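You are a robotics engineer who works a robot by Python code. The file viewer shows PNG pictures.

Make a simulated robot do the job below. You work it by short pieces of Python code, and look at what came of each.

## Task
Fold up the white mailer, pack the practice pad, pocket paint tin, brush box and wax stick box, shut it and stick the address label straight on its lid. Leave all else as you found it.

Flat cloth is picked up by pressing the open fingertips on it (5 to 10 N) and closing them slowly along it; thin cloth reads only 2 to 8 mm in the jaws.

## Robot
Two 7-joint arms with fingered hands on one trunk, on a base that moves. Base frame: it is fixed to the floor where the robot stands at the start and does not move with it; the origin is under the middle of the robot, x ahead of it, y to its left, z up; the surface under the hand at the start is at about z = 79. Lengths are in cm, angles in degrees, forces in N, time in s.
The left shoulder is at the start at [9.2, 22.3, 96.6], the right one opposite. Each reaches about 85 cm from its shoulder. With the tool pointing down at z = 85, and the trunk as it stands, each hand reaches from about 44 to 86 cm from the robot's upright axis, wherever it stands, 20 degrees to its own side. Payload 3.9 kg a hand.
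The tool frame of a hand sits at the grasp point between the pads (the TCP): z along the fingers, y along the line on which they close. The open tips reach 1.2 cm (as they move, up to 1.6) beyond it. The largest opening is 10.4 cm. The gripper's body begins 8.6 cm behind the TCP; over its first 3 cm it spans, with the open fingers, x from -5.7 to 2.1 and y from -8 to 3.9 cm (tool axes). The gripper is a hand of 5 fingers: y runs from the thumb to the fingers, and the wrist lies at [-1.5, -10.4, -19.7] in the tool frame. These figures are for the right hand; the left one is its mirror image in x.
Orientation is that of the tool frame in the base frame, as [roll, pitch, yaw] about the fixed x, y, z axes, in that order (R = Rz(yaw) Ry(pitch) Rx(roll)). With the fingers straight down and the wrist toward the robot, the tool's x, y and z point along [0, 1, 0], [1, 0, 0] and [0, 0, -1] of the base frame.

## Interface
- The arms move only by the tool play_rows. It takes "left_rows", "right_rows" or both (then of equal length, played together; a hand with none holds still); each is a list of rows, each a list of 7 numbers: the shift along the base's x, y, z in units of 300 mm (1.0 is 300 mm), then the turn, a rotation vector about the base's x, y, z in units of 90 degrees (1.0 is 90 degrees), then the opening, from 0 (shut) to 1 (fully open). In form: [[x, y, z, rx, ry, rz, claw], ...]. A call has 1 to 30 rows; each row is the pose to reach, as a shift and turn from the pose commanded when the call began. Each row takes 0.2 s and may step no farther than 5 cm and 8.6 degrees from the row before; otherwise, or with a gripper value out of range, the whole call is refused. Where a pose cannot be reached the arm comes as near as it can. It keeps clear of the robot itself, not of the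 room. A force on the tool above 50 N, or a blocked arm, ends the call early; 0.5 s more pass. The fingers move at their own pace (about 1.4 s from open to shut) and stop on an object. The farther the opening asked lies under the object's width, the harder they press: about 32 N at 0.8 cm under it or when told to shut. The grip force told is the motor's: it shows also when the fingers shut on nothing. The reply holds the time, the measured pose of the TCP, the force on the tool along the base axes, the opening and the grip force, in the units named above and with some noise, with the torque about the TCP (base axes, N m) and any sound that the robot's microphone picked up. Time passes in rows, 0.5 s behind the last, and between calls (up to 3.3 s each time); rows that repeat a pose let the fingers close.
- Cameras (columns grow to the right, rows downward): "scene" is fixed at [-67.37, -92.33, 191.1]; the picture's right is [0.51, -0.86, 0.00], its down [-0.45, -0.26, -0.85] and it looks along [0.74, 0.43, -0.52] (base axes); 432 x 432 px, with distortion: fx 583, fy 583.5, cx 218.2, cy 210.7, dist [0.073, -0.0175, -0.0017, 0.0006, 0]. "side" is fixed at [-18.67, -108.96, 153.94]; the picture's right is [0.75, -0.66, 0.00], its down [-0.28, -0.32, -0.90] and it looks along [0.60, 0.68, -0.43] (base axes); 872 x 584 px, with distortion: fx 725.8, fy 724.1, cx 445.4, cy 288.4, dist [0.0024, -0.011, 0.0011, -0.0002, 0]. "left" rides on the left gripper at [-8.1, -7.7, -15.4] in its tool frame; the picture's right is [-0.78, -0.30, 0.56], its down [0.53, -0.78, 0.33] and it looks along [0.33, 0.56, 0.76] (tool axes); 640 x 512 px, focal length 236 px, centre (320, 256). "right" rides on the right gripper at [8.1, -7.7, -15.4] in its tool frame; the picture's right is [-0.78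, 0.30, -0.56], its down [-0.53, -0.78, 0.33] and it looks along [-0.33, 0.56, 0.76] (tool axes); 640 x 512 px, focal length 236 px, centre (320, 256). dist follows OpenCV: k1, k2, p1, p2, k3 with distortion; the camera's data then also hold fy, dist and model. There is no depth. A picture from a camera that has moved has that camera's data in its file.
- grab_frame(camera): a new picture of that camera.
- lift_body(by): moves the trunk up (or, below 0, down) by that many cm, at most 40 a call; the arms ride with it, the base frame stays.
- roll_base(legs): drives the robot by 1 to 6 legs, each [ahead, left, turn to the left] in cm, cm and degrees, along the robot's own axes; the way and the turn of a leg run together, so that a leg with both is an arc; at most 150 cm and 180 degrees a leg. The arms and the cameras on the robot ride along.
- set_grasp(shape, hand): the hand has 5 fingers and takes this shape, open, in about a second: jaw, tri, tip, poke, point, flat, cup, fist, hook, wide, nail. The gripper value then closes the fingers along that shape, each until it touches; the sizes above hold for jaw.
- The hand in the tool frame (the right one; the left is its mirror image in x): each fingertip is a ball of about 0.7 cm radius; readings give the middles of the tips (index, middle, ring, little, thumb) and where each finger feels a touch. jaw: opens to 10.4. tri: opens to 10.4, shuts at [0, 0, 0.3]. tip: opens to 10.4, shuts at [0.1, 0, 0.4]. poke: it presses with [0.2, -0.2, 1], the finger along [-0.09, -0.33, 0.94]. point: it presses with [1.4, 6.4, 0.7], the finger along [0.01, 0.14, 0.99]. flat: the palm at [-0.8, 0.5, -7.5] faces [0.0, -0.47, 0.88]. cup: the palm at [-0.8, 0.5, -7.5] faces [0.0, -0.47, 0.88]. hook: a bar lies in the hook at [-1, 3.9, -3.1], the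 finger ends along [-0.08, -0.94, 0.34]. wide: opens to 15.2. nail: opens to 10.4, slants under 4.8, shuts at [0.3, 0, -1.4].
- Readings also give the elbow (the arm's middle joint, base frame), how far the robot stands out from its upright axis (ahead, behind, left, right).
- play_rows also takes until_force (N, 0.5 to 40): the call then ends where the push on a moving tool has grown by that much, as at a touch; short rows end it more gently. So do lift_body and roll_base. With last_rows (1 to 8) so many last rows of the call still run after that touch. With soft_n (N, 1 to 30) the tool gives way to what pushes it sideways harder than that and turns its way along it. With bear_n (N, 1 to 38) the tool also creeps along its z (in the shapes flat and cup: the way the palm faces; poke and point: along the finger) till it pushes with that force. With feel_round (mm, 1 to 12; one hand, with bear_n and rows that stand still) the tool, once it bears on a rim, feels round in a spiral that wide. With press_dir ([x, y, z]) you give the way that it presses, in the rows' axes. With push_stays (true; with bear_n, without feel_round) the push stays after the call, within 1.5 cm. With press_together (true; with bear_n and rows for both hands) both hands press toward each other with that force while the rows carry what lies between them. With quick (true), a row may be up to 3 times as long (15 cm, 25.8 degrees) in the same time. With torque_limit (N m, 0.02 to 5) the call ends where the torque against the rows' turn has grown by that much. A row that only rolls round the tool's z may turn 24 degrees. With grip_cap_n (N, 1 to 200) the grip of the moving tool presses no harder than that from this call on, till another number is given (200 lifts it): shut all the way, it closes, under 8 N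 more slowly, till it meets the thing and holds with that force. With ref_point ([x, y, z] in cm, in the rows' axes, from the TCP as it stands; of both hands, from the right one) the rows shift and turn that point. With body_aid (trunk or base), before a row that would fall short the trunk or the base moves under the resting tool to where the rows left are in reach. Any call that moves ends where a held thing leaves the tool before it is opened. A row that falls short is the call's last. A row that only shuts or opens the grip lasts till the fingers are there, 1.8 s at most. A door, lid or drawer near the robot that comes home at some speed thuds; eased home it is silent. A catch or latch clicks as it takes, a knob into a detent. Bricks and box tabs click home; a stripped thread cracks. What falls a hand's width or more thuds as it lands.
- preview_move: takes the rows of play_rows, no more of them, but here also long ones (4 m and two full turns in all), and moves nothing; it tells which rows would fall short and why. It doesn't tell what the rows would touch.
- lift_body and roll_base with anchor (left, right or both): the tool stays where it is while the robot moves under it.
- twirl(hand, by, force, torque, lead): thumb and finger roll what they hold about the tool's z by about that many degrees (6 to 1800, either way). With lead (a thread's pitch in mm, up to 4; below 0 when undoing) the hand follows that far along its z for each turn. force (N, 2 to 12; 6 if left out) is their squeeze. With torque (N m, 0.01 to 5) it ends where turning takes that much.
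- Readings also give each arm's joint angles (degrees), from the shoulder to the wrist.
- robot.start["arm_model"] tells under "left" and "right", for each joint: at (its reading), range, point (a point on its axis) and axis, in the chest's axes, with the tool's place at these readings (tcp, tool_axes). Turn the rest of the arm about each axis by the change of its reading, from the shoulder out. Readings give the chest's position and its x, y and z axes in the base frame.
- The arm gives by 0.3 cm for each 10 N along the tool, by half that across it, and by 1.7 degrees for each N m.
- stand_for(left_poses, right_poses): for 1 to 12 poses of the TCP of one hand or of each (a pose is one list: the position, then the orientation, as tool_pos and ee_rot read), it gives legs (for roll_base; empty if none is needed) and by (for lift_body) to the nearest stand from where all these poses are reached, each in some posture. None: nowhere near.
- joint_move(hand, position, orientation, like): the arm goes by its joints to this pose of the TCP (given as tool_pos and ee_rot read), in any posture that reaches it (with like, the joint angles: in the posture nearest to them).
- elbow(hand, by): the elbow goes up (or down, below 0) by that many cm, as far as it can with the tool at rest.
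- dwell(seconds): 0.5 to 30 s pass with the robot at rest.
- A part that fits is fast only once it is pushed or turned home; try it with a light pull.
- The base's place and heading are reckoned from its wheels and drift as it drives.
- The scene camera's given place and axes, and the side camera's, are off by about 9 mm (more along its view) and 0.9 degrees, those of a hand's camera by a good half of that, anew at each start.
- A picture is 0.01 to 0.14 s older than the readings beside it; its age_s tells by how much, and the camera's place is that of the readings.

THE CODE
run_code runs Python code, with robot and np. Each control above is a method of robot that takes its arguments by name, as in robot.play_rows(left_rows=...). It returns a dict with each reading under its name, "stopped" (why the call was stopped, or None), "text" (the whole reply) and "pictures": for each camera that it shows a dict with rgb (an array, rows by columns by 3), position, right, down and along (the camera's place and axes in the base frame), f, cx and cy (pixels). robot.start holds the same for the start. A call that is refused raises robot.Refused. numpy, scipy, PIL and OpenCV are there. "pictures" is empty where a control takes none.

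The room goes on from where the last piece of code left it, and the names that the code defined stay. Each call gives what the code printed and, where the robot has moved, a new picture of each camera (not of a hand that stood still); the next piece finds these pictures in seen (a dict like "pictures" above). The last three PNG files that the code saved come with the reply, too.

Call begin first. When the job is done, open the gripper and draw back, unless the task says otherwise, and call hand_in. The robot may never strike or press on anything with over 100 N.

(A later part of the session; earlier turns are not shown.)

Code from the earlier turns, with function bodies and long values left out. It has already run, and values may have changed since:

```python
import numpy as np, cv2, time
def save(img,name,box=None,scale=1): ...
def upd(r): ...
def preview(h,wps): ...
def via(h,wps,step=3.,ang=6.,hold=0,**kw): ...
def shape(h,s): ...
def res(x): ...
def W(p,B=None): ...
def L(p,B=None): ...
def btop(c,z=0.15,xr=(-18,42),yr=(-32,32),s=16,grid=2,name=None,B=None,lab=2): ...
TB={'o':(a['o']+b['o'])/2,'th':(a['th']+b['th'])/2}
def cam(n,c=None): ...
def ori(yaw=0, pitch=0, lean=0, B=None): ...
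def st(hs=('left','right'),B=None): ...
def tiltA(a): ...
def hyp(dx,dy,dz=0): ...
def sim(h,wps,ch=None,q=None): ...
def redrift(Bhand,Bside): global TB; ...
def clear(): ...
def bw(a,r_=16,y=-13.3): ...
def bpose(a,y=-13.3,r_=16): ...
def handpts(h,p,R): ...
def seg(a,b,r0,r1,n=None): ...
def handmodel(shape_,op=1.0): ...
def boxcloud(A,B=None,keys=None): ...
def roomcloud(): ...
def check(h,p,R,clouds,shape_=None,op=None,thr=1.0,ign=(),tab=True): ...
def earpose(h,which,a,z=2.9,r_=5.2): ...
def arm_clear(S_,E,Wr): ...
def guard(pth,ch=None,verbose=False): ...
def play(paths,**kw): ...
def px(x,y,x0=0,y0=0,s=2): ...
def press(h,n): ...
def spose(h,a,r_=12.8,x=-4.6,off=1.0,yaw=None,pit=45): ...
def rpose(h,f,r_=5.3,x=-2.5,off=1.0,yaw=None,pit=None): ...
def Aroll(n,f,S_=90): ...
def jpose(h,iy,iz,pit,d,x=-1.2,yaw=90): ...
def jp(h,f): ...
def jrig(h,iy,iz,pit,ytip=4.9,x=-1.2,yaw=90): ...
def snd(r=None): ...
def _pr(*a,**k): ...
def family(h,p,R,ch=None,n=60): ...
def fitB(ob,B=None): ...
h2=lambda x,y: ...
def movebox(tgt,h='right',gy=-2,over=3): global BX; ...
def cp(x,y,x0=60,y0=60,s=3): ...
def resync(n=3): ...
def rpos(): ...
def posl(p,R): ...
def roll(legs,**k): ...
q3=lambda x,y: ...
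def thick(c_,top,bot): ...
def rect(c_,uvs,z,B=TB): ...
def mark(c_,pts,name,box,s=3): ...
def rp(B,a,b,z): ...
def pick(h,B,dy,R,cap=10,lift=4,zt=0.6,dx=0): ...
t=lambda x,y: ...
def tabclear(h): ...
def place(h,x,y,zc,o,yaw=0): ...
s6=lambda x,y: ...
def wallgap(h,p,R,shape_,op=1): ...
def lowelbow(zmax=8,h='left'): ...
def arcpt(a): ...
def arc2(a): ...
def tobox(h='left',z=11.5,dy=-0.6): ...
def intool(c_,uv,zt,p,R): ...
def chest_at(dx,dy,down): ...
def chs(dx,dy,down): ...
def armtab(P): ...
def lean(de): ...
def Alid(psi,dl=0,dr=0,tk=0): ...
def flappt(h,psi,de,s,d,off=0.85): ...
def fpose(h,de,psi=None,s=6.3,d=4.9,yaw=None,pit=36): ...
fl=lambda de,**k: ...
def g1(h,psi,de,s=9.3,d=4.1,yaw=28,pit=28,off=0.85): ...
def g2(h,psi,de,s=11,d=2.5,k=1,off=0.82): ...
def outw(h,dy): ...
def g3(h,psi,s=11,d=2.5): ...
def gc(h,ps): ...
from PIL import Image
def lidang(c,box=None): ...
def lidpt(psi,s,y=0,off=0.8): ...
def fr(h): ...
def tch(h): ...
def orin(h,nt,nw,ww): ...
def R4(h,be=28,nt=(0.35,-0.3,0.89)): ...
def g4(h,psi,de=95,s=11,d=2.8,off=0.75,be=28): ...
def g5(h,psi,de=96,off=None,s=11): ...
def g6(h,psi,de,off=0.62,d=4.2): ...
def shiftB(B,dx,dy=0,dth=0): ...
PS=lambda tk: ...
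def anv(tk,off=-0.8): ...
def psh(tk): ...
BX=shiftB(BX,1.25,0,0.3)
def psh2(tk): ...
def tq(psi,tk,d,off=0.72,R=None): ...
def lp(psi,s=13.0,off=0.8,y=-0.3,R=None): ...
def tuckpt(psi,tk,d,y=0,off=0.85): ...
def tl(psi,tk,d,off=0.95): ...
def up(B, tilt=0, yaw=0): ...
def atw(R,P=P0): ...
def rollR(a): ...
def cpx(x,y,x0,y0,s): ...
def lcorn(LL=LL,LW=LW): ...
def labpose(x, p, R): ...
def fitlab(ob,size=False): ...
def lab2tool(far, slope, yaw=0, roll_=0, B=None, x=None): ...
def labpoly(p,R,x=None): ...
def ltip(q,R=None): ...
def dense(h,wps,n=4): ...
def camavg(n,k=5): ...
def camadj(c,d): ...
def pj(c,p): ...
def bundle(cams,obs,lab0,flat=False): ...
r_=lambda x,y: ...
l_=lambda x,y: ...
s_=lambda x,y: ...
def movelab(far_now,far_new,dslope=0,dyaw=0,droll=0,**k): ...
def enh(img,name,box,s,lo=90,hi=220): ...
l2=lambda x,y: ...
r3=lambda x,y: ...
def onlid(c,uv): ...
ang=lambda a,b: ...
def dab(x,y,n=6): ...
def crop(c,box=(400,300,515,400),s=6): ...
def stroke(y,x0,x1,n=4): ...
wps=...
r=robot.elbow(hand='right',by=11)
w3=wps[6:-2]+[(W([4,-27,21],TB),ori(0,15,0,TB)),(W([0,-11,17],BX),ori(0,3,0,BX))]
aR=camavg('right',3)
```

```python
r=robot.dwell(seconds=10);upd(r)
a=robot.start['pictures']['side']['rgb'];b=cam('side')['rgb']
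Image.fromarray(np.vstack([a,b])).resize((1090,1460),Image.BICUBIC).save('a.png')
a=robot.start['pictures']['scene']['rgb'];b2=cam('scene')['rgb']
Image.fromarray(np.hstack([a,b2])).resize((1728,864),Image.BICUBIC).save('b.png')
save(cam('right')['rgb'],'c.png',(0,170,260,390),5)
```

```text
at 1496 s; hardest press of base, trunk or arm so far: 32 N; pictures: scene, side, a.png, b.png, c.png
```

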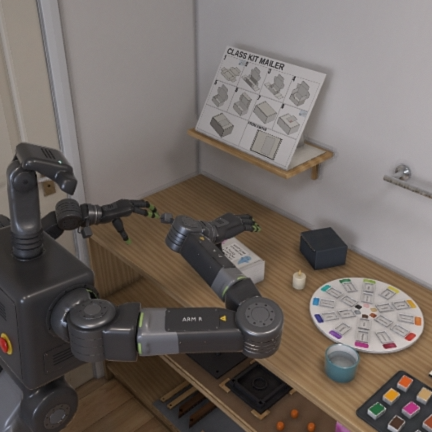

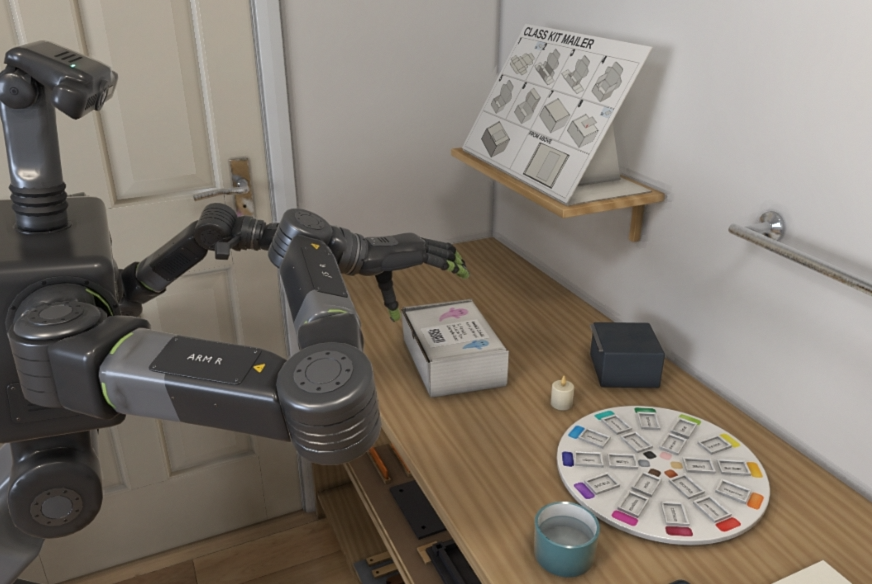

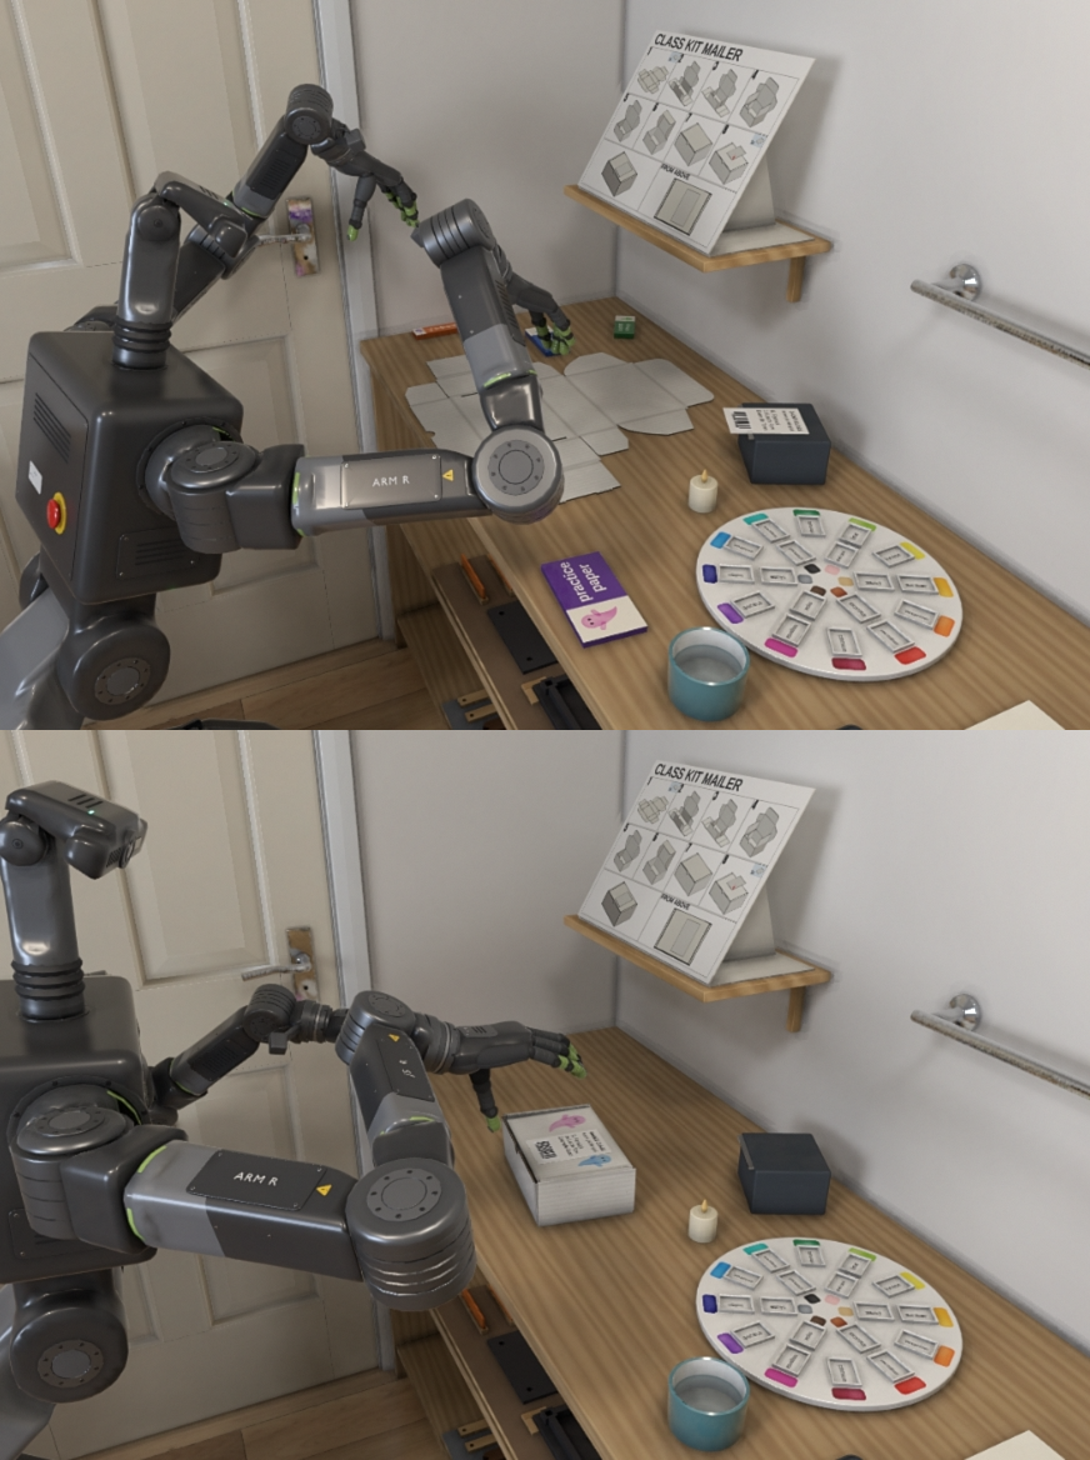

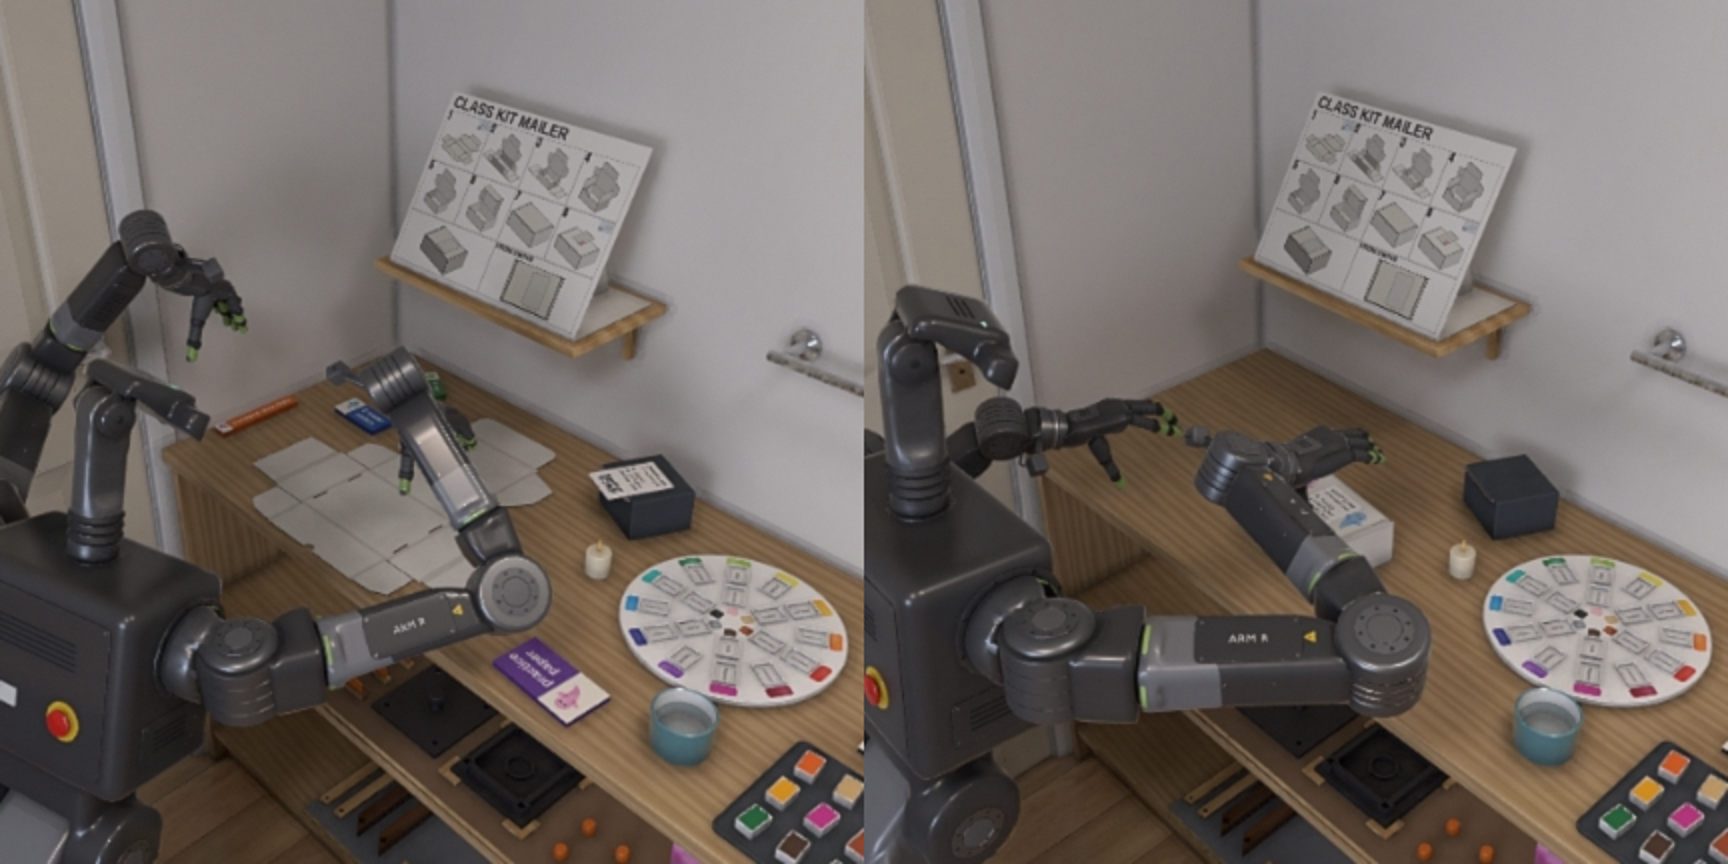

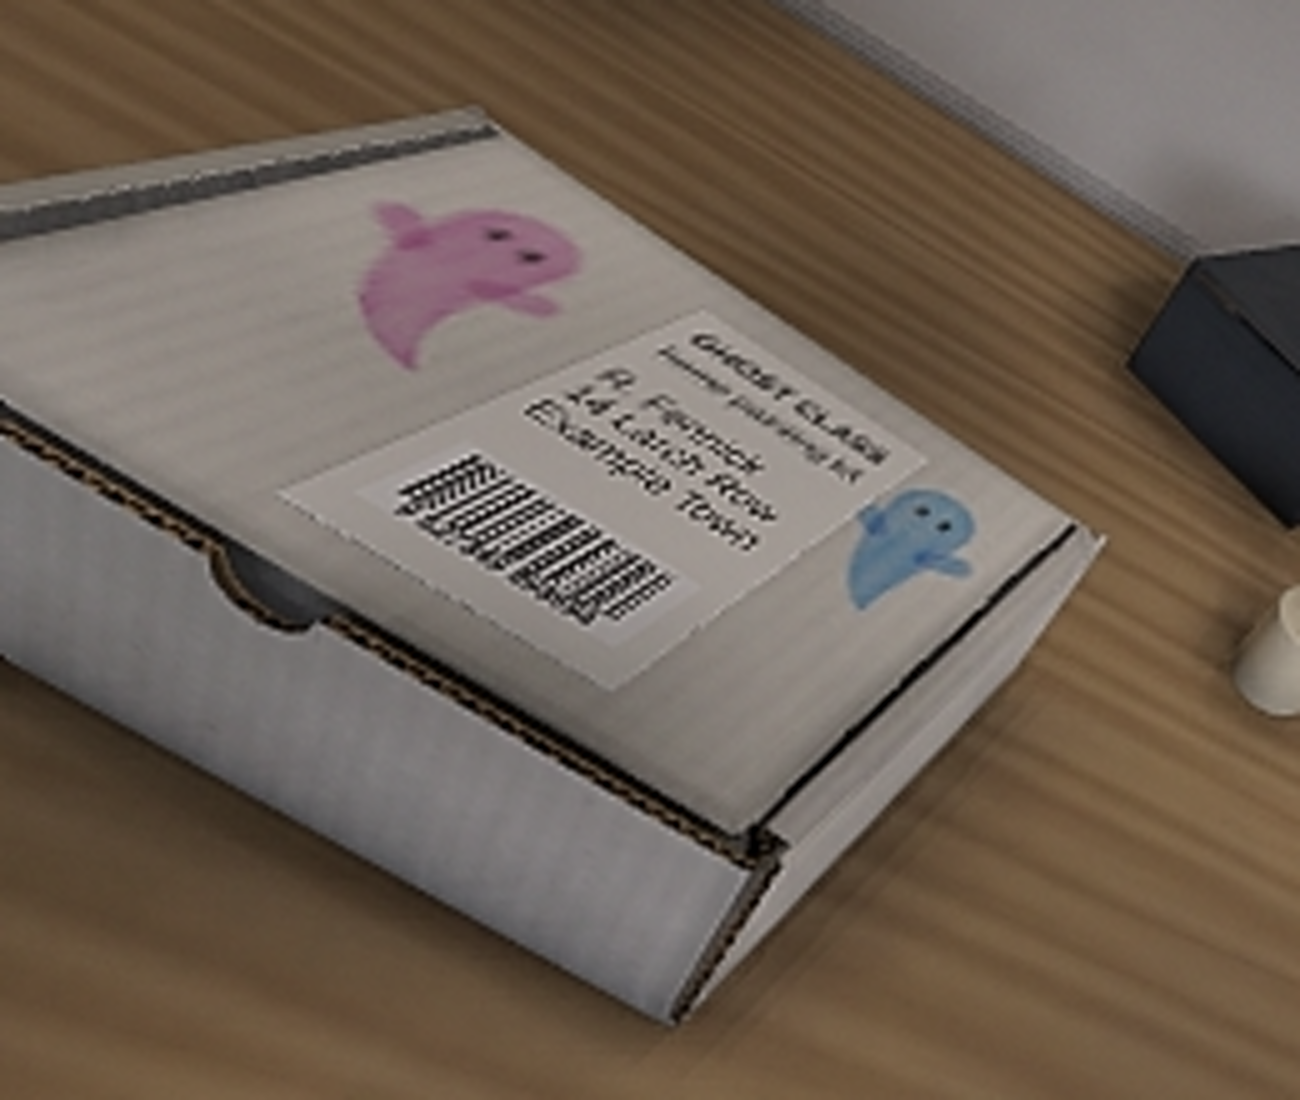

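Request:
hand_in()

```text
Handed in.
```

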